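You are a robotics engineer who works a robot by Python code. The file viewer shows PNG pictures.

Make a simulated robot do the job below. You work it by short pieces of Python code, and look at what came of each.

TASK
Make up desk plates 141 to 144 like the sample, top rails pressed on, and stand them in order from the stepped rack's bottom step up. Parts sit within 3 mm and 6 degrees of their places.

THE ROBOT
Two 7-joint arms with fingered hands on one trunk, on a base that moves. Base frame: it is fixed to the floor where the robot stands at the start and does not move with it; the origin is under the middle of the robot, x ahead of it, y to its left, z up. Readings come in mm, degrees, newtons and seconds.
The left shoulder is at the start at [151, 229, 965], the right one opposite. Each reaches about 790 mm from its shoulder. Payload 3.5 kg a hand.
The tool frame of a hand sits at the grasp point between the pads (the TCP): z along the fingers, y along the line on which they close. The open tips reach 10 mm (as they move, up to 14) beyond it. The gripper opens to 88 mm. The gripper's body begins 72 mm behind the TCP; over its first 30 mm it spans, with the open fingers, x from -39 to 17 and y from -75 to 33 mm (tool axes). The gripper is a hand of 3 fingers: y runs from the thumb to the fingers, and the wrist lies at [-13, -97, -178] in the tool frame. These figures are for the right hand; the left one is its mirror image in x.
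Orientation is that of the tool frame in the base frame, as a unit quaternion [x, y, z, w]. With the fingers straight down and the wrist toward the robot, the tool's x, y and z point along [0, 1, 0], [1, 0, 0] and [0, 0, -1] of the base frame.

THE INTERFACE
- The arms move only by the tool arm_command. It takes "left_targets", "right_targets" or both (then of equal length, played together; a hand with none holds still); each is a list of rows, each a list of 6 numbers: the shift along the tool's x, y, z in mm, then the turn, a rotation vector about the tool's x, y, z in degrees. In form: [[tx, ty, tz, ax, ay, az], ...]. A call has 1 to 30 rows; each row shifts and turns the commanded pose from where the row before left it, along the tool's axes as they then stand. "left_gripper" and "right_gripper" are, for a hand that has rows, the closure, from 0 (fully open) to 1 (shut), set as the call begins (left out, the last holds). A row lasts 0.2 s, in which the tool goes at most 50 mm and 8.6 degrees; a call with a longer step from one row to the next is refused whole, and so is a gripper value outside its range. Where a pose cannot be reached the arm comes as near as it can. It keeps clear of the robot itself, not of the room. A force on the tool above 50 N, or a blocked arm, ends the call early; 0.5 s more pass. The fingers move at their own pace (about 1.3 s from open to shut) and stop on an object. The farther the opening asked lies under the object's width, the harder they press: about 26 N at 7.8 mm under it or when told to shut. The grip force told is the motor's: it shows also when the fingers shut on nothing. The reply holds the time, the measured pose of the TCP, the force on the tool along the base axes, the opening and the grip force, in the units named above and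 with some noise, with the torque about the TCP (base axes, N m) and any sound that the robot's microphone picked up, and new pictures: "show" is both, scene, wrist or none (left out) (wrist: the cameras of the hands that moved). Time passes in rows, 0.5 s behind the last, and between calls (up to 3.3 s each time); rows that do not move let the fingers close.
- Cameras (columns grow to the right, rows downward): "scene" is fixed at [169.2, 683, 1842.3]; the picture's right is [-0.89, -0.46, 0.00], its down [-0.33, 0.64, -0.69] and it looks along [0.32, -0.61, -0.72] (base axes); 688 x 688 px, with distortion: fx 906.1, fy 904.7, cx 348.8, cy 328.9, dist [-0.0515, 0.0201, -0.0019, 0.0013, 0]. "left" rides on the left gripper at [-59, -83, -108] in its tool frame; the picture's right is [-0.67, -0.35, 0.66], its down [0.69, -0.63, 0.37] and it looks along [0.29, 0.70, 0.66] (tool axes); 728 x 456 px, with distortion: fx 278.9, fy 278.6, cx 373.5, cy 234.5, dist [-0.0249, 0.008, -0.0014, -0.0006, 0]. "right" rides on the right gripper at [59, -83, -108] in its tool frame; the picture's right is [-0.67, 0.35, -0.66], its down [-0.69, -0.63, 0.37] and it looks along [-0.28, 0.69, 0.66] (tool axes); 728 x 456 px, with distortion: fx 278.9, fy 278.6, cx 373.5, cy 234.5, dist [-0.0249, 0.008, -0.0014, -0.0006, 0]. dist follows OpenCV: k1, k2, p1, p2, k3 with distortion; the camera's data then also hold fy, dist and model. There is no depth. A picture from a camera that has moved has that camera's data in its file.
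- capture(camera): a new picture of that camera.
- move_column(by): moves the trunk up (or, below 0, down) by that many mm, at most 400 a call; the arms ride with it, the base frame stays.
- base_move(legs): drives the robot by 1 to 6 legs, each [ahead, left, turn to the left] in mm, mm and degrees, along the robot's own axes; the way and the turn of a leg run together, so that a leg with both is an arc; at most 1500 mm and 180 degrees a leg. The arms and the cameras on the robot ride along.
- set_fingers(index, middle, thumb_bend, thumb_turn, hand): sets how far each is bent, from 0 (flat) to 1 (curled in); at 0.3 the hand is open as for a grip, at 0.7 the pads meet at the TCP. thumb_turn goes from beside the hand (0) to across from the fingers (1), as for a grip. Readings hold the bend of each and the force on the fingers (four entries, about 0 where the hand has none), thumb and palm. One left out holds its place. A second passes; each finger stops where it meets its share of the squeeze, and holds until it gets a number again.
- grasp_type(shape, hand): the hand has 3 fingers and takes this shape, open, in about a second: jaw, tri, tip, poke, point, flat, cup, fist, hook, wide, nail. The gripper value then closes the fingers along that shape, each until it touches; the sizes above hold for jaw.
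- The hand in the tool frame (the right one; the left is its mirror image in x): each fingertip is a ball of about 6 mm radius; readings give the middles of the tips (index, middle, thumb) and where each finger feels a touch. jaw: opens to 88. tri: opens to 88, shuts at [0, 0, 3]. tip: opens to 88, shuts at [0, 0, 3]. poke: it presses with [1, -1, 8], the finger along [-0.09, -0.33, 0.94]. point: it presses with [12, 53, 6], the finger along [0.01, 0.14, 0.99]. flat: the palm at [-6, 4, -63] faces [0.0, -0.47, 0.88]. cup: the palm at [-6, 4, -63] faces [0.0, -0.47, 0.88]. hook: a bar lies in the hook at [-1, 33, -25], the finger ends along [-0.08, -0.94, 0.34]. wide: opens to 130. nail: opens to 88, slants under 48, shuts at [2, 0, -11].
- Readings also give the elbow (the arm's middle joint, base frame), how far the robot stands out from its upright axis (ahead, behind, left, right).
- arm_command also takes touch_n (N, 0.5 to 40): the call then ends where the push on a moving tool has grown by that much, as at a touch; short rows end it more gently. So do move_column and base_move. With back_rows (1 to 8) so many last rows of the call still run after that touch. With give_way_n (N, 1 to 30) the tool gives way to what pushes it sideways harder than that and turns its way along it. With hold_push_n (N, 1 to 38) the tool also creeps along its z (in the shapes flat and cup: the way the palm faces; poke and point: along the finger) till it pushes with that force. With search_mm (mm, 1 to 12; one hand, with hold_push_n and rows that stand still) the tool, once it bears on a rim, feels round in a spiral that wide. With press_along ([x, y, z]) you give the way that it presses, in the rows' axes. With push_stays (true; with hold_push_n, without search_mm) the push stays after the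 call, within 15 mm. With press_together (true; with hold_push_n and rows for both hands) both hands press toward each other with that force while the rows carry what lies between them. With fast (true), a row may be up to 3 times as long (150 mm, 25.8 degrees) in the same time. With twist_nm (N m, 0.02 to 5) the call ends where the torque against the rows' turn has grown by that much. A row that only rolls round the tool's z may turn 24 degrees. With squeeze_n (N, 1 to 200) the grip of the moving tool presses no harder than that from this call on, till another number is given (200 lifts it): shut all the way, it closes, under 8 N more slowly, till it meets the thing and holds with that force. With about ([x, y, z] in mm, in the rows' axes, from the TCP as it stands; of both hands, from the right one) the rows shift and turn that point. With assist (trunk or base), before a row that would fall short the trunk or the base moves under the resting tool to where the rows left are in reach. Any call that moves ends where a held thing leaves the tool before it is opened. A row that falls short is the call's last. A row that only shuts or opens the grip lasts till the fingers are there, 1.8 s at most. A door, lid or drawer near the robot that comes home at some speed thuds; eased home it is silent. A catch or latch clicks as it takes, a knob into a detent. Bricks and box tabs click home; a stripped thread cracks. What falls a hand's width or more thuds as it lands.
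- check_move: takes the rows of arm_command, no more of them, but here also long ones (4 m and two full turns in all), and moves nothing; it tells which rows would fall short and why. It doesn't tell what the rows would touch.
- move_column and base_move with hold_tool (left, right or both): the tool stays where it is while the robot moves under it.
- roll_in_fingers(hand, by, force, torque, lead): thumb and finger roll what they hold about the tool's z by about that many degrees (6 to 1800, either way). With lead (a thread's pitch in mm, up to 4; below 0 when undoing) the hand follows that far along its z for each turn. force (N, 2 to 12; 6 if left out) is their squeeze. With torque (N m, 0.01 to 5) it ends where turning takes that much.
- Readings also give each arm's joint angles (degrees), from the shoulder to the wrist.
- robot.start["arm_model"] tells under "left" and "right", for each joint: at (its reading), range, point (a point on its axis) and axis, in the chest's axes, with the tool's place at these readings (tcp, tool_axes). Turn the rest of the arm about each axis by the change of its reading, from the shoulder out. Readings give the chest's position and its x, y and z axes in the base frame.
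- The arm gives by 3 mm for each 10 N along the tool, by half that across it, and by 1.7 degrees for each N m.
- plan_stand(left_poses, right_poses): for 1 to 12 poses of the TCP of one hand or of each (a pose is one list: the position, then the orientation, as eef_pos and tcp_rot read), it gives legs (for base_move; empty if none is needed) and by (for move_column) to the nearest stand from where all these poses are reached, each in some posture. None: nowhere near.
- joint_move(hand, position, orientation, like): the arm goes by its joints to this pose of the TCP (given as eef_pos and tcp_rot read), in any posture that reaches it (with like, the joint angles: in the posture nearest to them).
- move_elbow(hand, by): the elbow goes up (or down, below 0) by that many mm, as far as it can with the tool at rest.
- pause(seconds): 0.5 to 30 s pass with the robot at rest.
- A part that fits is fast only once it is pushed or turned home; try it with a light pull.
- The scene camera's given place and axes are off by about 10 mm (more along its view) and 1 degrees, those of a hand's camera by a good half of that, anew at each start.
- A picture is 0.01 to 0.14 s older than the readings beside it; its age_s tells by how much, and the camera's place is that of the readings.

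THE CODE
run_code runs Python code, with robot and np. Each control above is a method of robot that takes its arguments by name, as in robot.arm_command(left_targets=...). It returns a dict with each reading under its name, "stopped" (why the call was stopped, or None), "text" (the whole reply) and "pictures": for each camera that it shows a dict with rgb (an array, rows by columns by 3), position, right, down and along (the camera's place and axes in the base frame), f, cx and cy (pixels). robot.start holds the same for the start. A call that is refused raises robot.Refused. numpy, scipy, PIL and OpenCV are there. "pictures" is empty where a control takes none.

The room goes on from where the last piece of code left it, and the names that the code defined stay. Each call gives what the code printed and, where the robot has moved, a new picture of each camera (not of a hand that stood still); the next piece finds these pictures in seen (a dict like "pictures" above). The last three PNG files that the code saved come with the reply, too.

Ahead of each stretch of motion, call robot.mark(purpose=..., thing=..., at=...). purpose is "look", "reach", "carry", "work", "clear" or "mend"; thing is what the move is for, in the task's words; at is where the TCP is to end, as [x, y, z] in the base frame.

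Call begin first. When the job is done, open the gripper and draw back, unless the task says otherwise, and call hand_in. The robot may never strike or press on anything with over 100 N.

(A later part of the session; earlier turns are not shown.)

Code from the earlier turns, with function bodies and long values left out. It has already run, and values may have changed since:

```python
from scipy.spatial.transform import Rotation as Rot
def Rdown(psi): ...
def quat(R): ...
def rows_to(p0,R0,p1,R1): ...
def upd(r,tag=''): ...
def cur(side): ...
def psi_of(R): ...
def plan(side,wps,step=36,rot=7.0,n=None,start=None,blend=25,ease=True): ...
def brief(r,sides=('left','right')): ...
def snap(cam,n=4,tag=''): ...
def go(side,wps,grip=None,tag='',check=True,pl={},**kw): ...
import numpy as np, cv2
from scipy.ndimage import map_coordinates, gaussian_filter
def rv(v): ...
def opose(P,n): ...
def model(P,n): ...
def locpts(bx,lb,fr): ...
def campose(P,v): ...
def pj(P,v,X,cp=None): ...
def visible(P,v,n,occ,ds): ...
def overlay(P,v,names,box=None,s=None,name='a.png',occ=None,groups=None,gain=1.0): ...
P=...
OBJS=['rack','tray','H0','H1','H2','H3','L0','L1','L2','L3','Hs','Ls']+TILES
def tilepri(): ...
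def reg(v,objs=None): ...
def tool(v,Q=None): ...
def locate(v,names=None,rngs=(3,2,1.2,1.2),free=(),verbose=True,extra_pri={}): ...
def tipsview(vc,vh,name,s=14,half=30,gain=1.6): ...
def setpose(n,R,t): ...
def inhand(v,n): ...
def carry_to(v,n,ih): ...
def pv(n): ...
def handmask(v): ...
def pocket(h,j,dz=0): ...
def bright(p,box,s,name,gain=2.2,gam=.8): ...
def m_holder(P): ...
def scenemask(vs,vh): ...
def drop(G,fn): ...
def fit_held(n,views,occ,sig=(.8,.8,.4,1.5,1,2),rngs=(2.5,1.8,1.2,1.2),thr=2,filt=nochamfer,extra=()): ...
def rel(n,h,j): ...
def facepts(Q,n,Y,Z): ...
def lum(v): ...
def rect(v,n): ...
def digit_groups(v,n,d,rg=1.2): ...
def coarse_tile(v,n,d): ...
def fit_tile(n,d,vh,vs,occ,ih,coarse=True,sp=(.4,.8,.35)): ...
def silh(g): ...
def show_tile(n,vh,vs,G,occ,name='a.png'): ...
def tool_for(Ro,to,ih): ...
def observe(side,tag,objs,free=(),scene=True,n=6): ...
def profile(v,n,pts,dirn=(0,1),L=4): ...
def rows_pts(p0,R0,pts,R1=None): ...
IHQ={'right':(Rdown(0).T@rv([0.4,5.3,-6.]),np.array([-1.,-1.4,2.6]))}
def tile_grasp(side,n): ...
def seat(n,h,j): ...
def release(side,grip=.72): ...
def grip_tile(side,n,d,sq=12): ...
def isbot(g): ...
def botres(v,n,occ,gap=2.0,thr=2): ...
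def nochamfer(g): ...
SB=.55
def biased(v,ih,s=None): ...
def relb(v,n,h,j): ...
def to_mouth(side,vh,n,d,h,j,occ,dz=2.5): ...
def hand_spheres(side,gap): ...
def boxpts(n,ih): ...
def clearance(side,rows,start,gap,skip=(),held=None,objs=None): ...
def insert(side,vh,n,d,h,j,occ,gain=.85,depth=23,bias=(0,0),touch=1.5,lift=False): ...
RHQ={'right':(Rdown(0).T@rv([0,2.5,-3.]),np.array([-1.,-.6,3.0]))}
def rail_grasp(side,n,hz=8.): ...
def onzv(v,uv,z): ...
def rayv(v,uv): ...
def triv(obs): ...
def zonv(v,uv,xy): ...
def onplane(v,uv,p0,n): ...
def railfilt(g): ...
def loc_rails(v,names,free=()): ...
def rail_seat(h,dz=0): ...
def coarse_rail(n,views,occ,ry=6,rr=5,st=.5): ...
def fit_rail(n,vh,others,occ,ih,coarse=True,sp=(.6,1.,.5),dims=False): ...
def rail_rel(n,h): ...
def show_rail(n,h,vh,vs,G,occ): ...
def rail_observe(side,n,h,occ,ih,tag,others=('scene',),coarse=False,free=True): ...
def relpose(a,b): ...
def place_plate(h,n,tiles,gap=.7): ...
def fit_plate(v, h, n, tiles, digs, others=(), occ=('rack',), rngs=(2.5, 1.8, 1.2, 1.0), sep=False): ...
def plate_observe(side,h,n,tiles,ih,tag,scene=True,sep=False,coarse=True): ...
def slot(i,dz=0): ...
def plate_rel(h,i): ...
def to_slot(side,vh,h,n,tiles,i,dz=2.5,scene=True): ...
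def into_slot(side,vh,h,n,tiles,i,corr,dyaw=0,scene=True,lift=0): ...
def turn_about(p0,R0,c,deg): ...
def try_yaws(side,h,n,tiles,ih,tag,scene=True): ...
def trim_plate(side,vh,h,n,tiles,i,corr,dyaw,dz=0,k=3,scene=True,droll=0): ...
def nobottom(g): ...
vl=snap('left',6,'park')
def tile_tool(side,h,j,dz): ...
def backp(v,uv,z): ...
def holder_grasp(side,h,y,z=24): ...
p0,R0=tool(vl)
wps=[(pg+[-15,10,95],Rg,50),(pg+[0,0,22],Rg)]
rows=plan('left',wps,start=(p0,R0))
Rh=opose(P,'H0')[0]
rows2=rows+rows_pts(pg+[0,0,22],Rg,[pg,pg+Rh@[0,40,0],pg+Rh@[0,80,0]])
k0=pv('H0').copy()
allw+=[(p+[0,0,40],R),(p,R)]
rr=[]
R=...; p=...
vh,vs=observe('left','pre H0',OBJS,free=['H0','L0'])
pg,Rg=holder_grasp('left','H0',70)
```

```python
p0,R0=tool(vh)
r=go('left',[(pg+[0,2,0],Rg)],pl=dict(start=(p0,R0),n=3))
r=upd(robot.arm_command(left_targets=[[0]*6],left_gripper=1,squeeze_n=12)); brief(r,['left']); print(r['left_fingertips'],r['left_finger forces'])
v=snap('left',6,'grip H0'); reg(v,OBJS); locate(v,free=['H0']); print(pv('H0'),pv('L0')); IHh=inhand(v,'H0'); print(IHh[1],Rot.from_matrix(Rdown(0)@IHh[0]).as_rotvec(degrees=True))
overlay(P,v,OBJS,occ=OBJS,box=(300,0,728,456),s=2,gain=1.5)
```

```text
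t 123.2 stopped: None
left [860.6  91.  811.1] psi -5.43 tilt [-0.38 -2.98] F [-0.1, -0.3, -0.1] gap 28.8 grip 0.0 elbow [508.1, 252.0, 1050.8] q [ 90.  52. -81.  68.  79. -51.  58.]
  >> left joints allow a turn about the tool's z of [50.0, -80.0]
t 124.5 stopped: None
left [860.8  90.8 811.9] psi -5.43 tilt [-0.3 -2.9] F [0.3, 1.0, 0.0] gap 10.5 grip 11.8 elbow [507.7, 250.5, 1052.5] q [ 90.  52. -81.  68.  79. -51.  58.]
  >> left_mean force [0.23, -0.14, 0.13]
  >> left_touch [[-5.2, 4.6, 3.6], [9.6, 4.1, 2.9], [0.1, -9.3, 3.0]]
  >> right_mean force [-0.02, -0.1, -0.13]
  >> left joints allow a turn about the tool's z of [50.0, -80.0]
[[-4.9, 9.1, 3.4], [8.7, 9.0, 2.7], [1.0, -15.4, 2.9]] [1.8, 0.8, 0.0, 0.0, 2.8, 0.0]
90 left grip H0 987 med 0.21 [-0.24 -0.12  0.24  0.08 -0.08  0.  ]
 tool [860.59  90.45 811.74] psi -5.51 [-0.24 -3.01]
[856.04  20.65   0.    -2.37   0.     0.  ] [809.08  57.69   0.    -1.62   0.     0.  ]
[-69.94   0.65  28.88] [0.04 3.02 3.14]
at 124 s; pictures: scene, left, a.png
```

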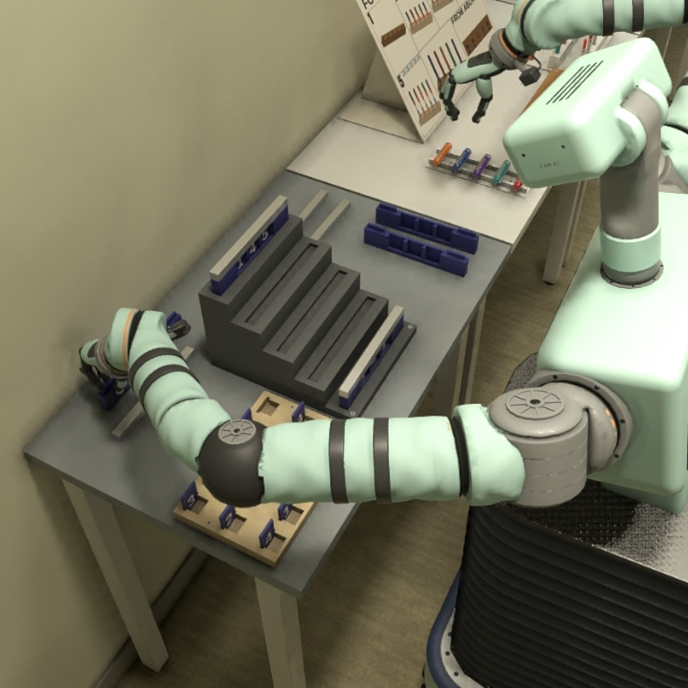

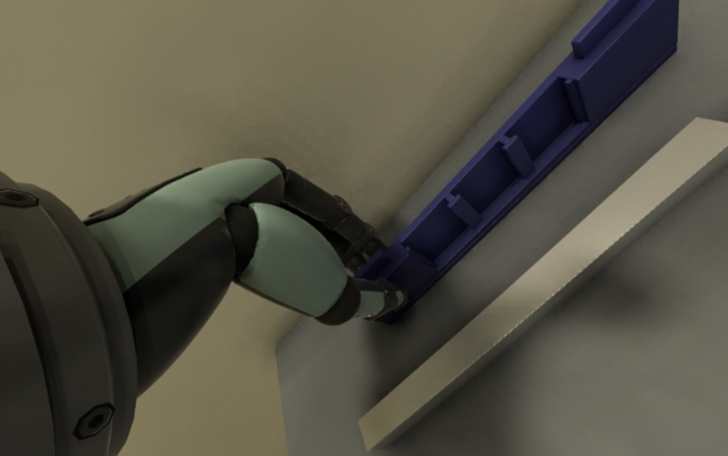

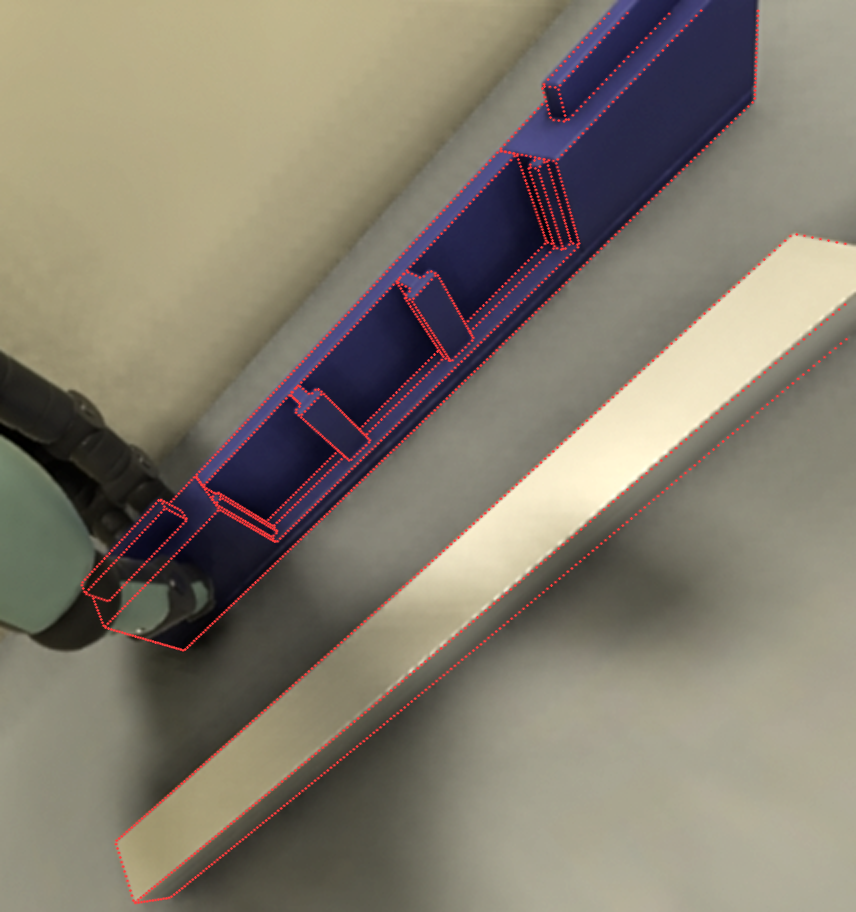

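```python
p0,R0=cur('left'); Rh=opose(P,'H0')[0]
robot.mark(purpose='carry',thing='holder for plate 142: clear of the rack',at=[float(x) for x in p0+Rh@[0,80,0]])
pts=[p0+Rh@[0,y,.4] for y in(1,5,13,25,40,55,67,75,79,80)]
r=upd(robot.arm_command(left_targets=rows_pts(p0,R0,pts))); brief(r,['left']); print(r['left_fingertips'],r['left_finger forces'])
v=snap('left',6,'slid H0'); reg(v,OBJS); locate(v,names=['L0']); carry_to(v,'H0',IHh); print(pv('H0'))
for k in('z','rx','ry'): P['H0.'+k]=0.
locate(v,names=['H0','L0'],free=['H0'],rngs=(5,3,2,1.2,1.2)); print(pv('H0'))
vs=snap('scene',6,'slid'); reg(vs,[])
overlay(P,v,OBJS,occ=OBJS,box=(300,0,728,456),s=2,gain=1.5)
u=pj(P,vs,opose(P,'H0')[1][None]+[0,0,20])[0].astype(int)
overlay(P,vs,['H0','L0'],occ=OBJS,box=(max(u[0]-70,0),u[1]-70,u[0]+90,u[1]+70),s=6,gain=1.3,name='b.png')
```

```text
t 126.7 stopped: None
left [866.4 170.9 810.3] psi -5.43 tilt [-0.38 -2.98] F [-0.1, -0.6, 0.2] gap 9.3 grip 12.3 elbow [492.3, 280.7, 1051.0] q [ 86.  57. -78.  63.  87. -46.  40.]
  >> left_touch [[-4.9, 5.7, 3.1], [8.5, 5.2, 2.1], [0.5, -9.3, 2.6]]
  >> left joints allow a turn about the tool's z of [40.0, -80.0]
[[-5.6, 8.0, 3.3], [8.7, 9.0, 2.7], [0.4, -13.1, 1.5]] [8.7, 3.1, 0.0, 0.1, 11.7, 0.1]
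91 left slid H0 291 med 0.10 [-1.21 -0.63  3.08 -0.08 -0.16 -0.21]
 tool [864.77 169.15 813.53] psi -5.64 [-0.46 -3.06]
[860.07  99.25   2.05  -2.51  -0.21  -0.05]
91 left slid H0 501 med 0.19 [-1.34 -0.53  3.09 -0.13 -0.21 -0.23]
 tool [864.75 169.14 813.6 ] psi -5.66 [-0.51 -3.11]
[859.69  99.89   0.    -3.54   0.     0.  ]
at 127 s; pictures: scene, left, a.png, b.png
```

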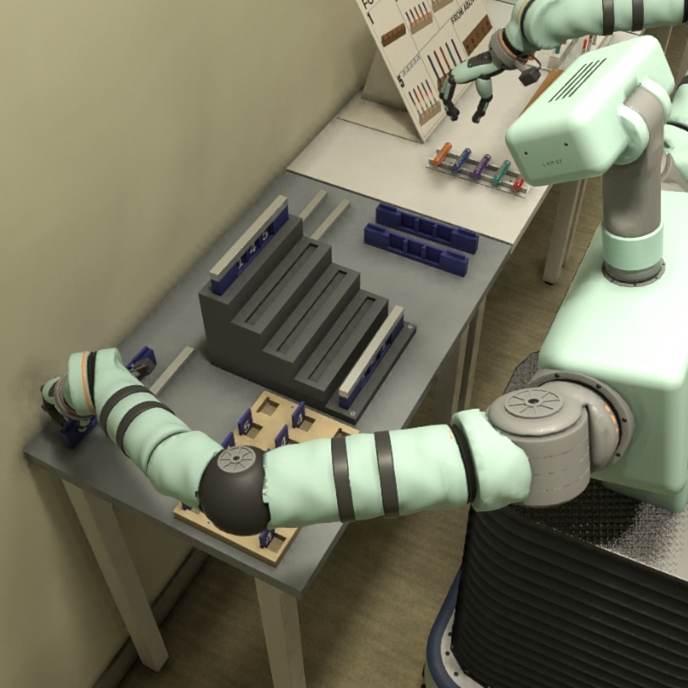

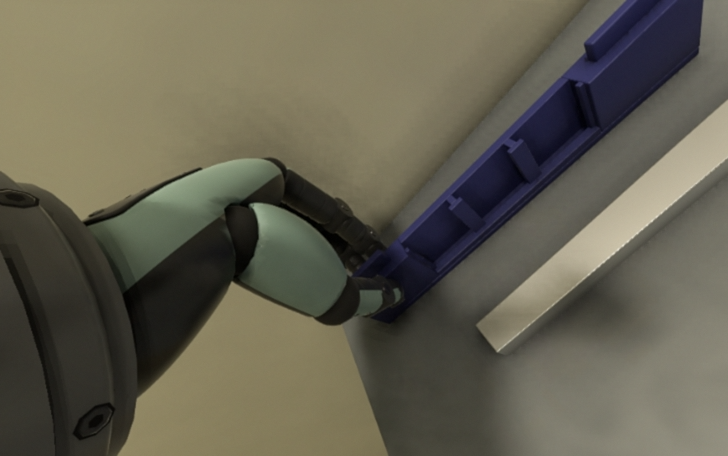

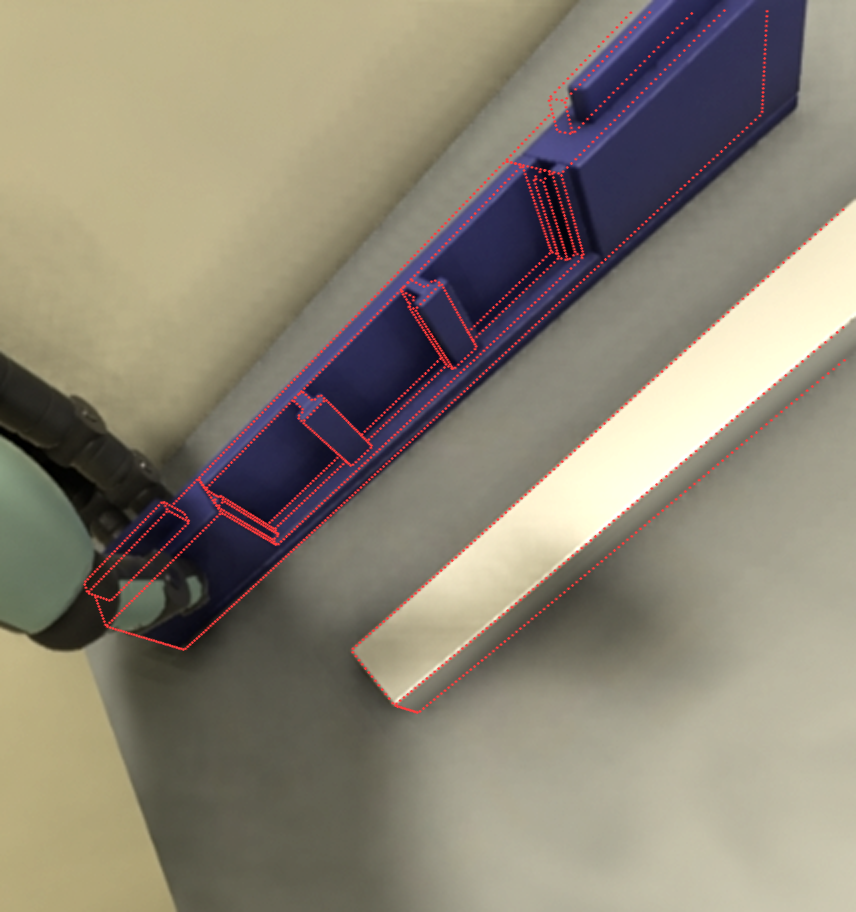

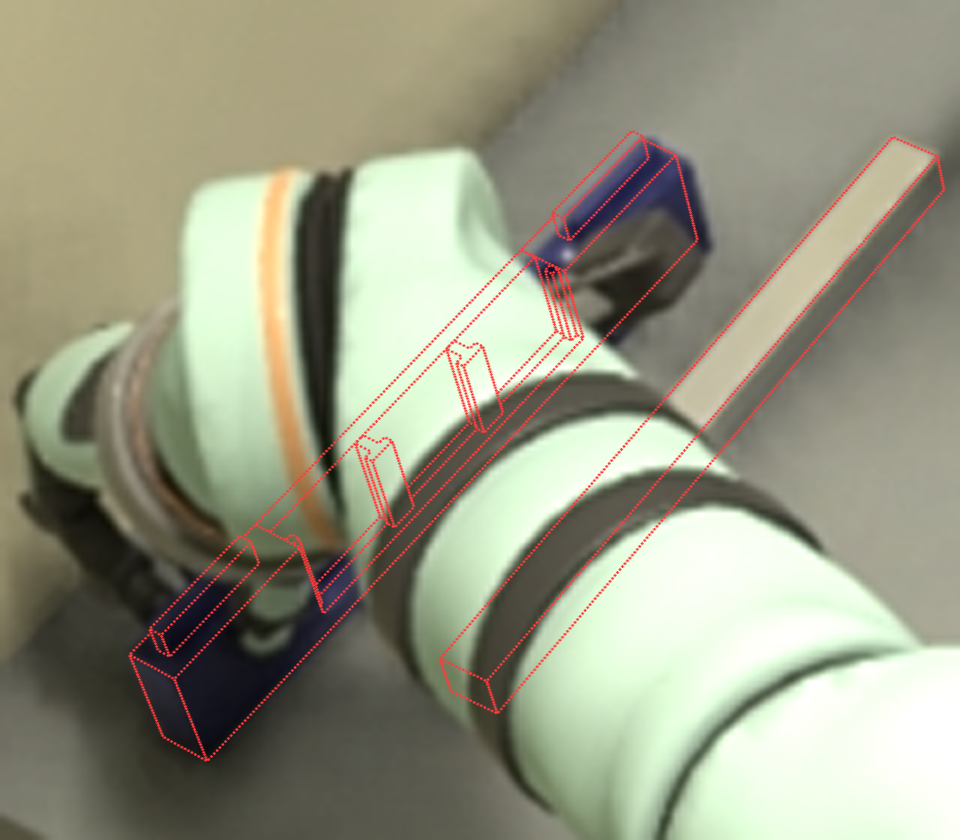

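```python
def edge_score(v,n,poses,occ):
    im=gaussian_filter(np.sqrt(v['rgb'].astype(np.float32)),(.9,.9,0)); gy,gx=np.gradient(im,axis=(0,1))
    s=visible(P,v,n,occ,2.0); X=locpts(model(P,n)[0],s['lb'],s['fr']); ok=(s['cnt']==1)
    if v.get('mask') is not None: ok&=~v['mask'][s['uv'][:,1].round().astype(int),s['uv'][:,0].round().astype(int)]
    X=X[ok]; tn=s['tan'][ok]; H,W=im.shape[:2]; out=[]
    for R,t in poses:
        uv=np.round(pj(P,v,X@R.T+t)).astype(int); u=np.clip(uv[:,0],0,W-1); y=np.clip(uv[:,1],0,H-1)
        out.append(np.minimum(np.linalg.norm(-gx[y,u]*tn[:,1:2]+gy[y,u]*tn[:,0:1],axis=1),1.).mean())
    return np.array(out)
def coarse_stand(v,n,dx=5,dy=3,da=4):
    R,t=opose(P,n); poses=[(rv([0,0,a])@R,t+[x,y,0]) for x in np.arange(-dx,dx+.1,.7) for y in np.arange(-dy,dy+.1,1) for a in np.arange(-da,da+.1,.4)]
    sc=edge_score(v,n,poses,[n]); R,t=poses[sc.argmax()]; setpose(n,R,t); print('coarse',n,pv(n),sc.max())
reg(v,OBJS); coarse_stand(v,'H0'); locate(v,names=['H0','L0'],free=['H0'],rngs=(2,1.5,1.2,1.2)); print(pv('H0'))
overlay(P,v,OBJS,occ=OBJS,box=(300,0,728,456),s=2,gain=1.5)
overlay(P,vs,['H0','L0'],occ=OBJS,box=(max(u[0]-70,0),u[1]-70,u[0]+90,u[1]+70),s=6,gain=1.3,name='b.png')
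```

```text
coarse H0 [856.79 100.89   0.    -5.14   0.     0.  ] 0.7579541810207715
91 left slid H0 779 med 0.27 [-1.07 -0.01 -0.25 -0.12 -0.59 -0.04]
 tool [865.55 170.   810.92] psi -5.47 [-0.48 -3.49]
[857.63 100.83   0.    -5.23   0.     0.  ]
at 127 s; pictures: a.png, b.png
```

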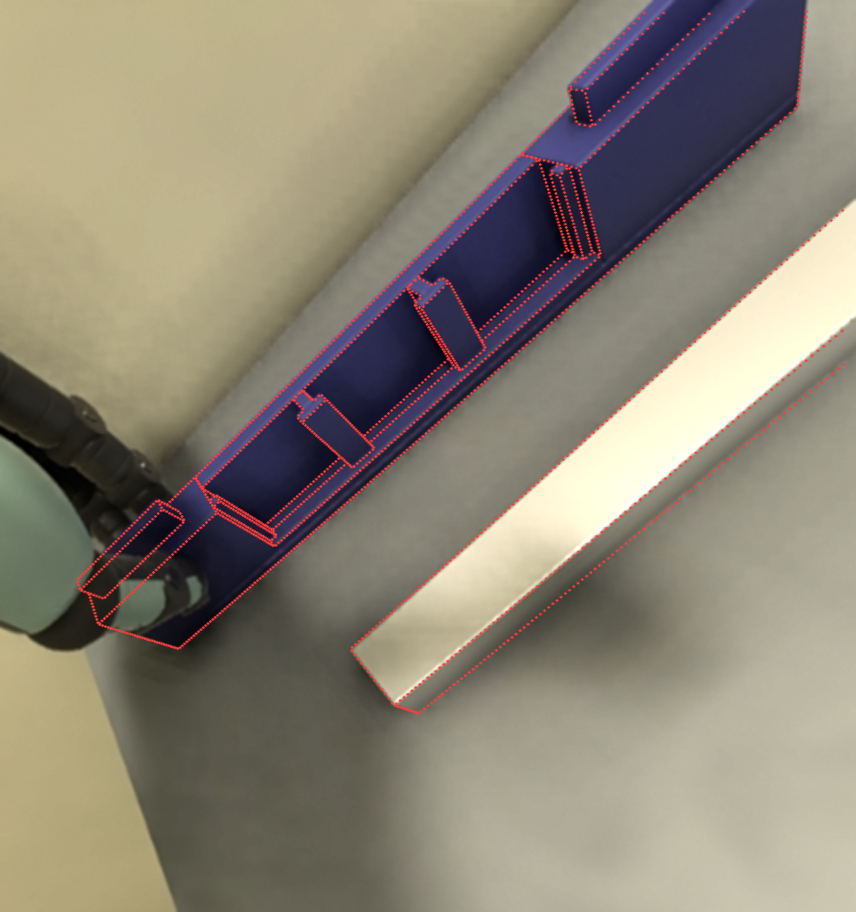

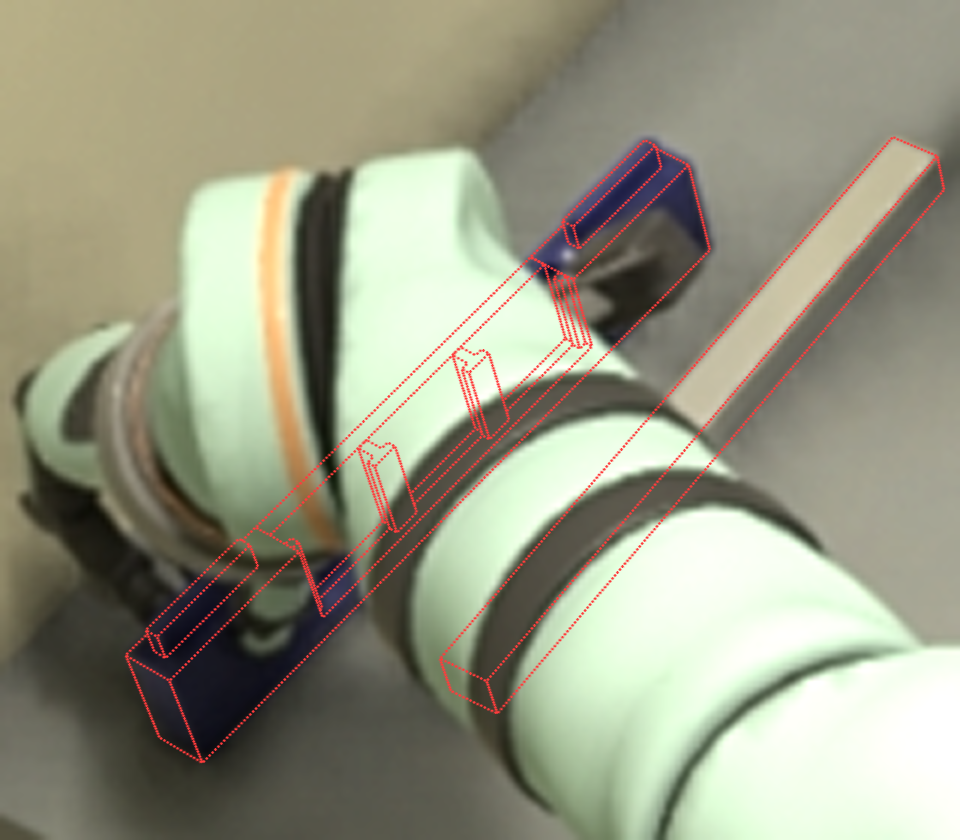

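```python
p0,R0=cur('left')
robot.mark(purpose='carry',thing='holder for plate 142: square it',at=[float(x) for x in p0])
r=upd(robot.arm_command(left_targets=[[0,0,0,0,0,-1.5],[0,0,0,0,0,-2],[0,0,0,0,0,-1.2]])); brief(r,['left'])
robot.mark(purpose='clear',thing='holder for plate 142',at=[float(x) for x in p0+[-10,0,60]])
r=release('left',.68)
v=snap('left',6,'H0 free'); reg(v,OBJS)
R,t=opose(P,'H0'); piv=t+R@[0,70,0]; setpose('H0',rv([0,0,3.5])@R,piv+rv([0,0,3.5])@(t-piv)); coarse_stand(v,'H0',dx=4,dy=2,da=3)
locate(v,names=['H0','L0'],free=['H0'],rngs=(2,1.5,1.2,1.2)); print(pv('H0'))
overlay(P,v,OBJS,occ=OBJS,box=(300,0,728,456),s=2,gain=1.5)
pg,Rg=tile_grasp('left','K22'); print(pg,psi_of(Rg))
p0,R0=tool(v)
wps=[(p0+[-2,0,62],R0,28),(pg+[8,3,55],Rg,30),(pg+[0,0,14],Rg)]
rows=plan('left',wps,start=(p0,R0)); clearance('left',rows,(p0,R0),28); print(len(rows))
```

```text
t 127.6 stopped: None
left [863.5 172.4 810.3] psi -1.13 tilt [-0.11 -2.83] F [0.2, 0.4, -0.8] gap 9.3 grip 11.6 elbow [491.7, 280.6, 1055.7] q [ 87.  57. -80.  64.  83. -48.  50.]
  >> left_touch [[-4.9, 5.1, 3.0], [10.1, 5.3, 3.2], [-0.3, -9.2, 2.0]]
  >> left joints allow a turn about the tool's z of [50.0, -70.0]
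t 128.9 stopped: None
left [863.6 172.4 810.1] psi -1.13 tilt [-0.11 -2.67] F [0.0, -0.2, 0.1] gap 27.4 grip 0.1 elbow [491.7, 280.6, 1055.7] q [ 87.  57. -80.  64.  83. -48.  50.]
  >> left_mean force [0.08, 0.01, 0.34]
  >> right_mean force [0.06, -0.1, 0.01]
  >> left joints allow a turn about the tool's z of [50.0, -70.0]
coarse H0 [859.99 101.57   0.    -1.53   0.     0.  ] 0.7296277949599655
93 left H0 free 611 med 0.16 [ 0.12  0.64  0.78 -0.11  0.04 -0.09]
 tool [863.99 171.67 810.72] psi -1.20 [-0.23 -2.68]
[860.42 102.2    0.    -1.57   0.     0.  ]
[651.91 104.83 823.61] -7.5848652375667625
clear [(6.0, 'H0', 'hand', 0, 10), (12.3, 'K22', 'hand', 9, 10)]
10
at 129 s; pictures: scene, left, a.png
```

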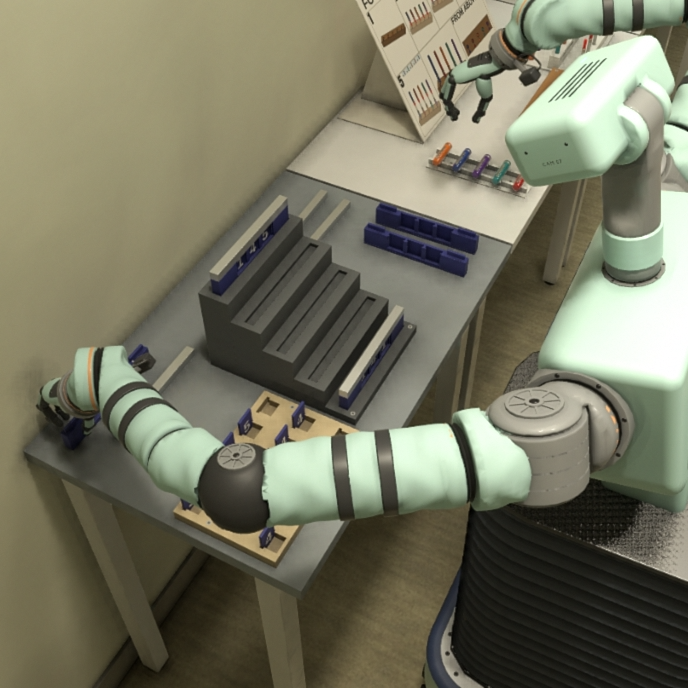

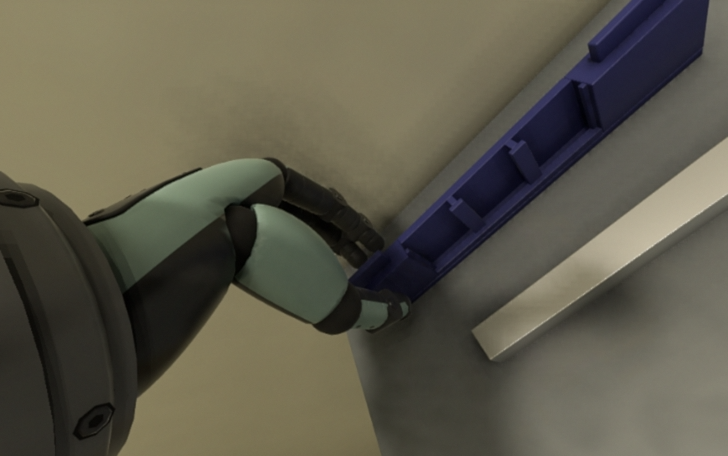

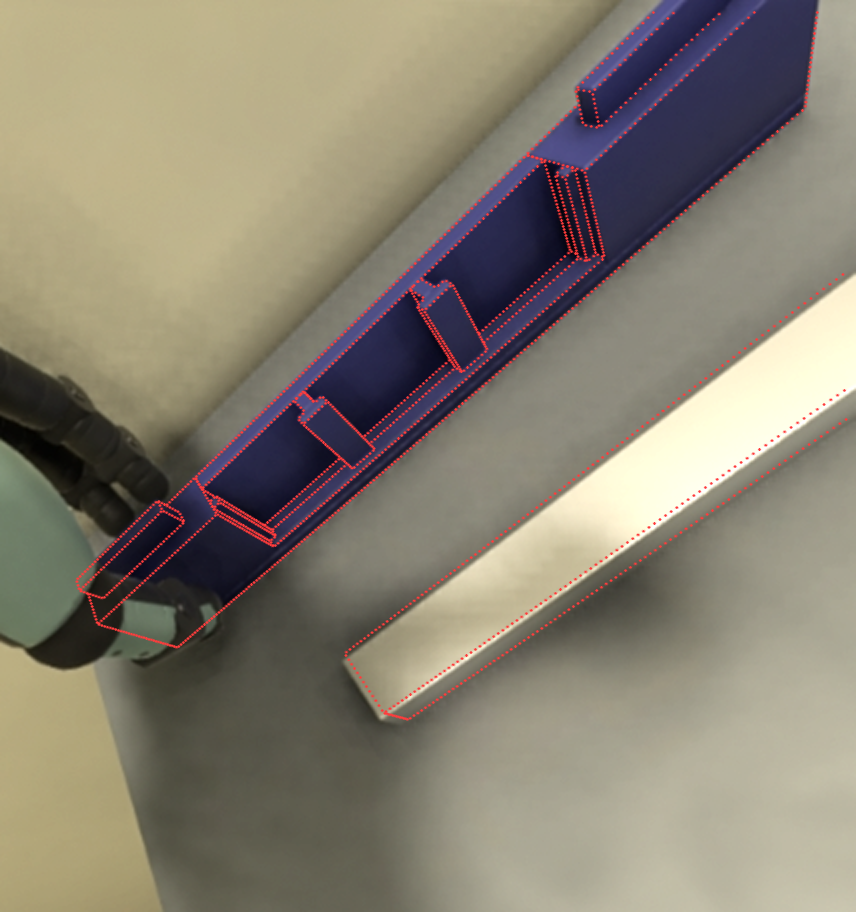

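```python
locate(v,names=['H0','L0'],free=['H0'],rngs=(5,4,3,2,1.2,1.2)); print(pv('H0'))
def reach_tile(side,n,start,via=(),up=13,grip=.68,thing=''):
    pg,Rg=tile_grasp(side,n); p0,R0=start
    wps=list(via)+[(pg+[0,0,55],Rg,32),(pg+[0,0,up],Rg)]
    rows=plan(side,wps,start=start); o=clearance(side,rows[1:],(p0+R0@np.array(rows[0][:3]),R0@rv(rows[0][3:])),28)
    assert o[0][0]>3
    robot.mark(purpose='reach',thing=thing,at=[float(x) for x in pg])
    r=go(side,wps,pl=dict(start=start),grip=grip)
    v,vs=observe(side,'pre '+n,OBJS,free=[n],scene=False); pg,Rg=tile_grasp(side,n); print(n,pv(n),'err',tool(v)[0]-pg)
    overlay(P,v,OBJS,occ=OBJS,box=(200,0,728,456),s=2,gain=1.3); return v
vh=reach_tile('left','K22',(p0,R0),via=[(p0+[-2,0,62],R0,28)],thing="tile '1' for plate 142")
```

```text
93 left H0 free 726 med 0.22 [ 0.75 -1.04  0.92 -0.06 -0.04  0.1 ]
 tool [864.61 170.39 811.03] psi -1.02 [-0.17 -2.76]
[861.46 100.82   0.    -1.44   0.     0.  ]
clear [(12.0, 'K22', 'hand', 9, 10), (13.5, 'H0', 'hand', 0, 5)]
t 131.5 stopped: None
left [654.  103.4 836.3] psi -7.34 tilt [ 0.07 -5.28] F [0.6, 0.5, 0.1] gap 27.6 grip 0.0 elbow [403.9, 366.8, 1099.0] q [ 84.  82. -82. 129.  58. -67.  97.]
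  >> left joints allow a turn about the tool's z of [30.0, -50.0]
94 left pre K22 1198 med 0.18 [-0.53  0.57  0.8  -0.03 -0.06  0.02]
 tool [653.43 103.36 836.06] psi -7.37 [ 0.12 -5.38]
K22 [650.92 105.61   5.    -1.34   0.    -0.19] err [ 1.51 -1.08 12.45]
at 131 s; pictures: scene, left, a.png
```

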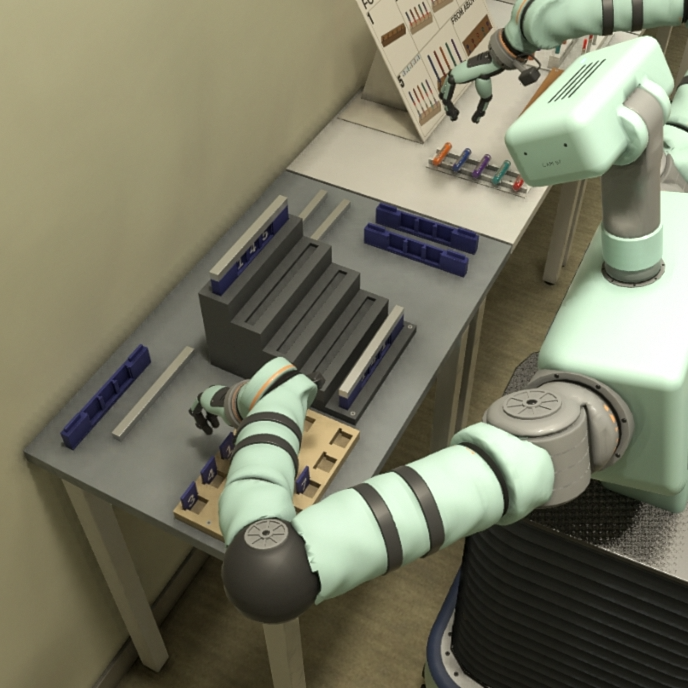

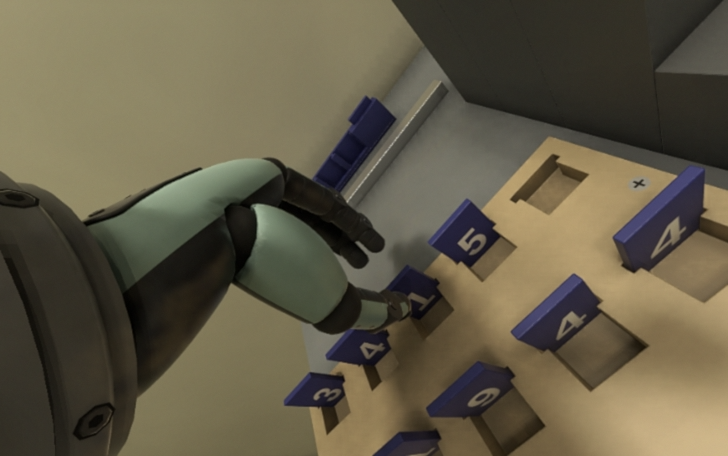

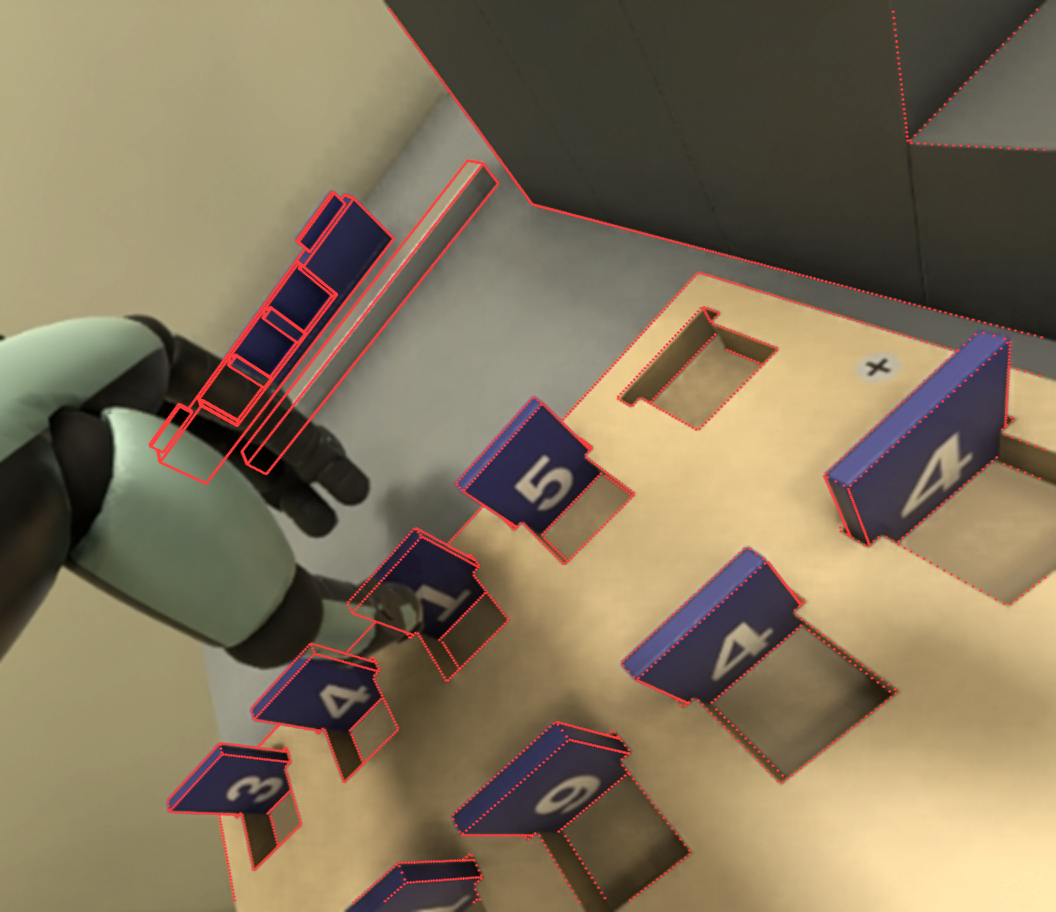

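```python
def take_tile(side,vh,n,d,new,gain=.8):
    pg,Rg=tile_grasp(side,n); p0,R0=tool(vh); e=p0-pg
    r=go(side,[(pg+[e[0]*(1-gain),e[1]*(1-gain),0],Rg)],pl=dict(start=(p0,R0),n=2))
    v,IH,G=grip_tile(side,n,d)
    for k in('x','y','z','yaw','rx','ry'): P[new+'.'+k]=P[n+'.'+k]
    show_tile(n,v,None,G,['tray']); return v,IH
vh,IH=take_tile('left',vh,'K22','1','Kd')
```

```text
t 132.2 stopped: None
left [650.9 103.8 824.3] psi -7.34 tilt [ 0.15 -5.21] F [-0.1, -0.3, 0.5] gap 27.6 grip 0.0 elbow [407.4, 365.9, 1088.6] q [ 82.  81. -83. 128.  55. -66.  98.]
  >> left joints allow a turn about the tool's z of [30.0, -50.0]
t 133.7 stopped: None
left [651.3 103.6 824.5] psi -7.34 tilt [ 0.07 -5.28] F [0.3, -0.2, 0.2] gap 0.9 grip 12.0 elbow [407.4, 365.9, 1088.6] q [ 82.  81. -83. 128.  55. -66.  98.]
  >> left_mean force [0.08, 0.11, 0.04]
  >> left_touch [[-6.3, -0.8, 4.2], [7.4, -1.6, 1.8], [-0.2, -3.5, 1.2]]
  >> right_mean force [-0.34, 0.07, -0.12]
  >> left joints allow a turn about the tool's z of [30.0, -50.0]
[[-4.6, 3.6, 3.8], [9.0, 4.4, 1.8], [0.4, -8.8, 1.8]] [5.5, 0.9, 0.0, 0.0, 6.0, 0.0]
95 left grip K22 1658 med 0.18 [-0.29  0.17 -0.01 -0.04 -0.06  0.  ]
 tool [651.35 103.49 824.44] psi -7.37 [ 0.08 -5.34]
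K22 [651.39 106.02   4.95  -2.     0.51  -1.53] sd [0.15 0.12 0.18 0.42 0.23 0.26] [('left', 55, 0.09), ('left', 63, 0.11)] pin [ 0.1  -0.33  0.03] inhand [ 2.03 -3.66 36.45] [0.06 3.82 5.31]
at 134 s; pictures: scene, left, a.png
```

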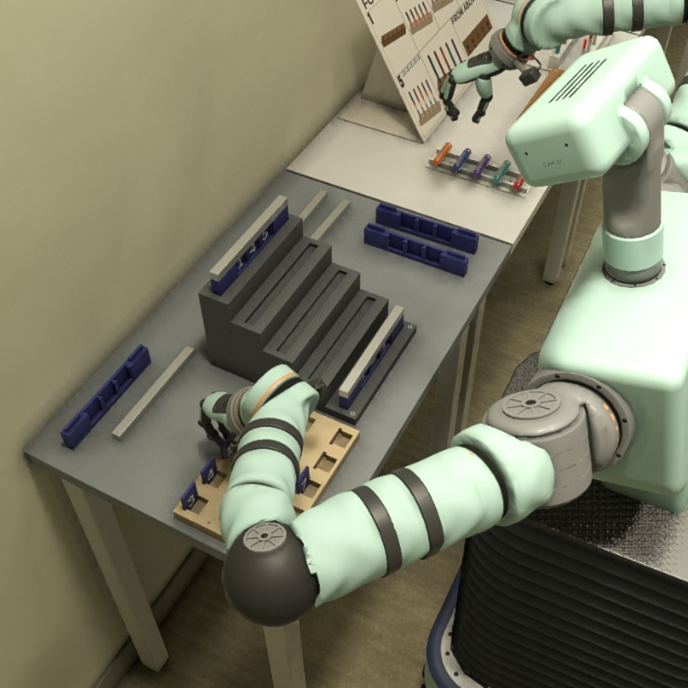

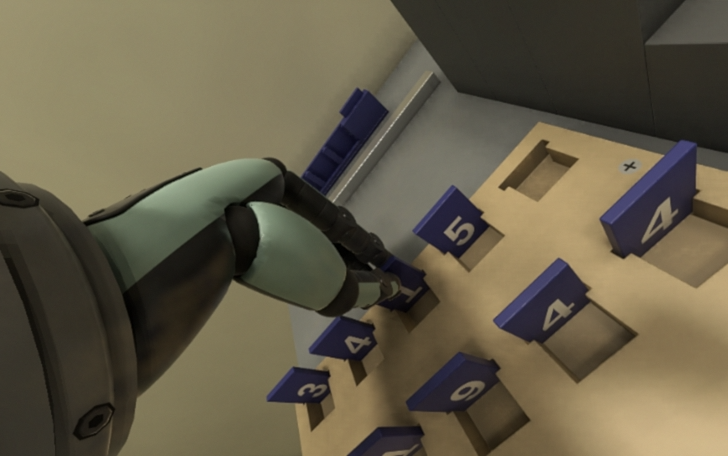

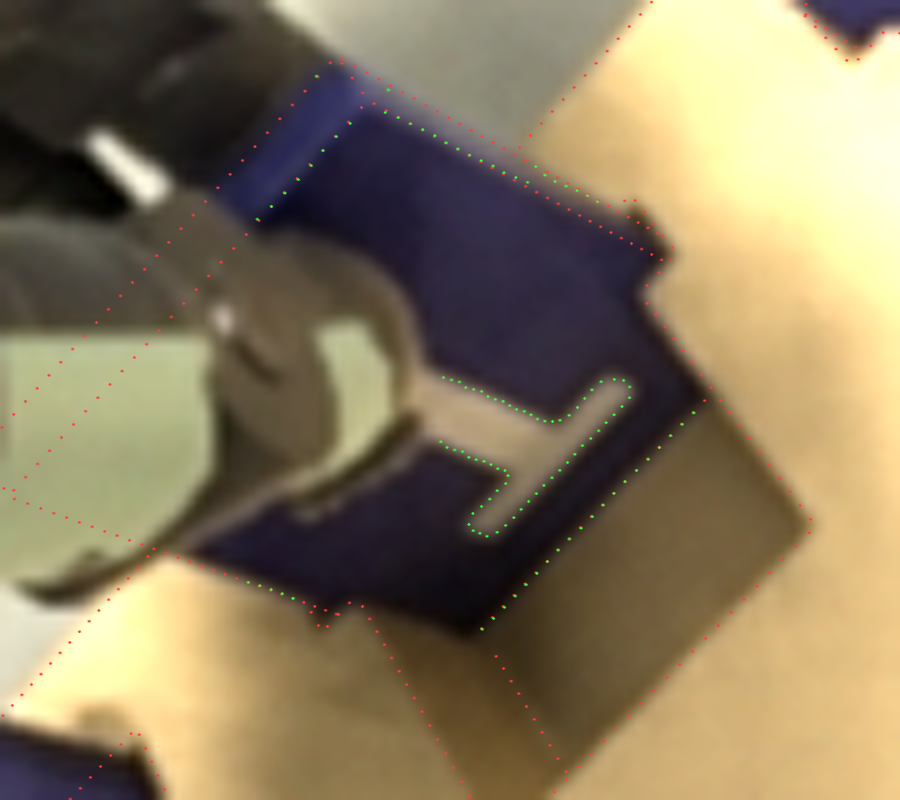

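```python
def carry_tile(side,vh,n,d,h,j,IH,occ,via=(),dz=8,thing='',over=30):
    p0,R0=tool(vh); pk,Rh=pocket(h,j,dz); pt,Rt=tool_for(Rh,pk,biased(vh,IH))
    wps=[(p0+[0,0,62],R0,32)]+list(via)+[(pt+[0,0,over],Rt,20),(pt,Rt)]
    r0=rows_pts(p0,R0,[p0+[0,0,3],p0+[0,0,12]]); rows=r0+plan(side,wps,start=(p0+[0,0,12],R0))
    held=np.array([[x,y,z] for x in(-2,2) for y in(-14.7,0,14.7) for z in(0,20)])@IH[0].T+IH[1]
    o=clearance(side,rows[3:],(p0+[0,0,12]+R0@np.array(rows[2][:3]),R0@rv(rows[2][3:])),4,held=held)
    assert o[0][0]>4
    c=robot.check_move(**{side+'_targets':rows})['text']; assert 'every row is in reach' in c,c
    robot.mark(purpose='carry',thing=thing,at=[float(x) for x in pt-[0,0,dz+23]])
    r=upd(robot.arm_command(**{side+'_targets':rows})); brief(r,[side]); print(r[side+'_finger forces'])
    return hover_obs(side,n,d,h,j,IH,occ)
def hover_obs(side,n,d,h,j,IH,occ):
    v=snap(side,8,'hover '+n); reg(v,OBJS); locate(v,free=[h],rngs=(4,3,2,1.2,1.2)); print(pv(h))
    vs=snap('scene',6,'hover '+n); reg(vs,[]); vs['mask']=scenemask(vs,v)
    G=fit_tile(n,d,v,None,occ,IH); print('REL',relb(v,n,h,j)); show_tile(n,v,vs,G,occ); return v,vs
vh,vs=carry_tile('left',vh,'Kd','1','H0',1,IH,['H0'],thing="tile '1' into plate 142's first pocket")
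```

```text
clear [(7.6, 'H0', 'held', 8, 4)]
t 136.5 stopped: None
left [864.6 130.9 860.5] psi -6.97 tilt [-0.72 -3.86] F [0.2, -0.3, 0.3] gap 0.4 grip 11.7 elbow [494.3, 272.5, 1074.1] q [ 91.  58. -78.  69.  86. -52.  47.]
  >> left_touch [[-3.7, 0.4, 3.2], [9.7, 0.9, 1.5], [0.8, -4.3, 1.7]]
  >> left joints allow a turn about the tool's z of [50.0, -80.0]
[7.5, 3.4, 0.0, 0.1, 10.9, 0.0]
96 left hover Kd 683 med 0.17 [ 0.01  0.16  0.48 -0.04  0.04 -0.04]
 tool [864.35 130.32 860.23] psi -7.09 [-0.76 -3.87]
[861.35 100.74   0.    -1.54   0.     0.  ]
coarse ncc 0.91 pitch 1 roll 5
Kd [862.55 134.53  40.95  -9.79   2.93   3.13] sd [0.22 0.15 0.29 0.56 0.27 0.37] [('left', 62, 0.23), ('left', 57, 0.23)] pin [ 0.11  0.64 -0.09] inhand [ 4.14 -4.81 36.14] [ 3.19  7.   -2.78]
REL (array([ 0.  , -0.32,  8.35]), array([ 3.16,  2.92, -8.24]))
at 137 s; pictures: scene, left, a.png
```

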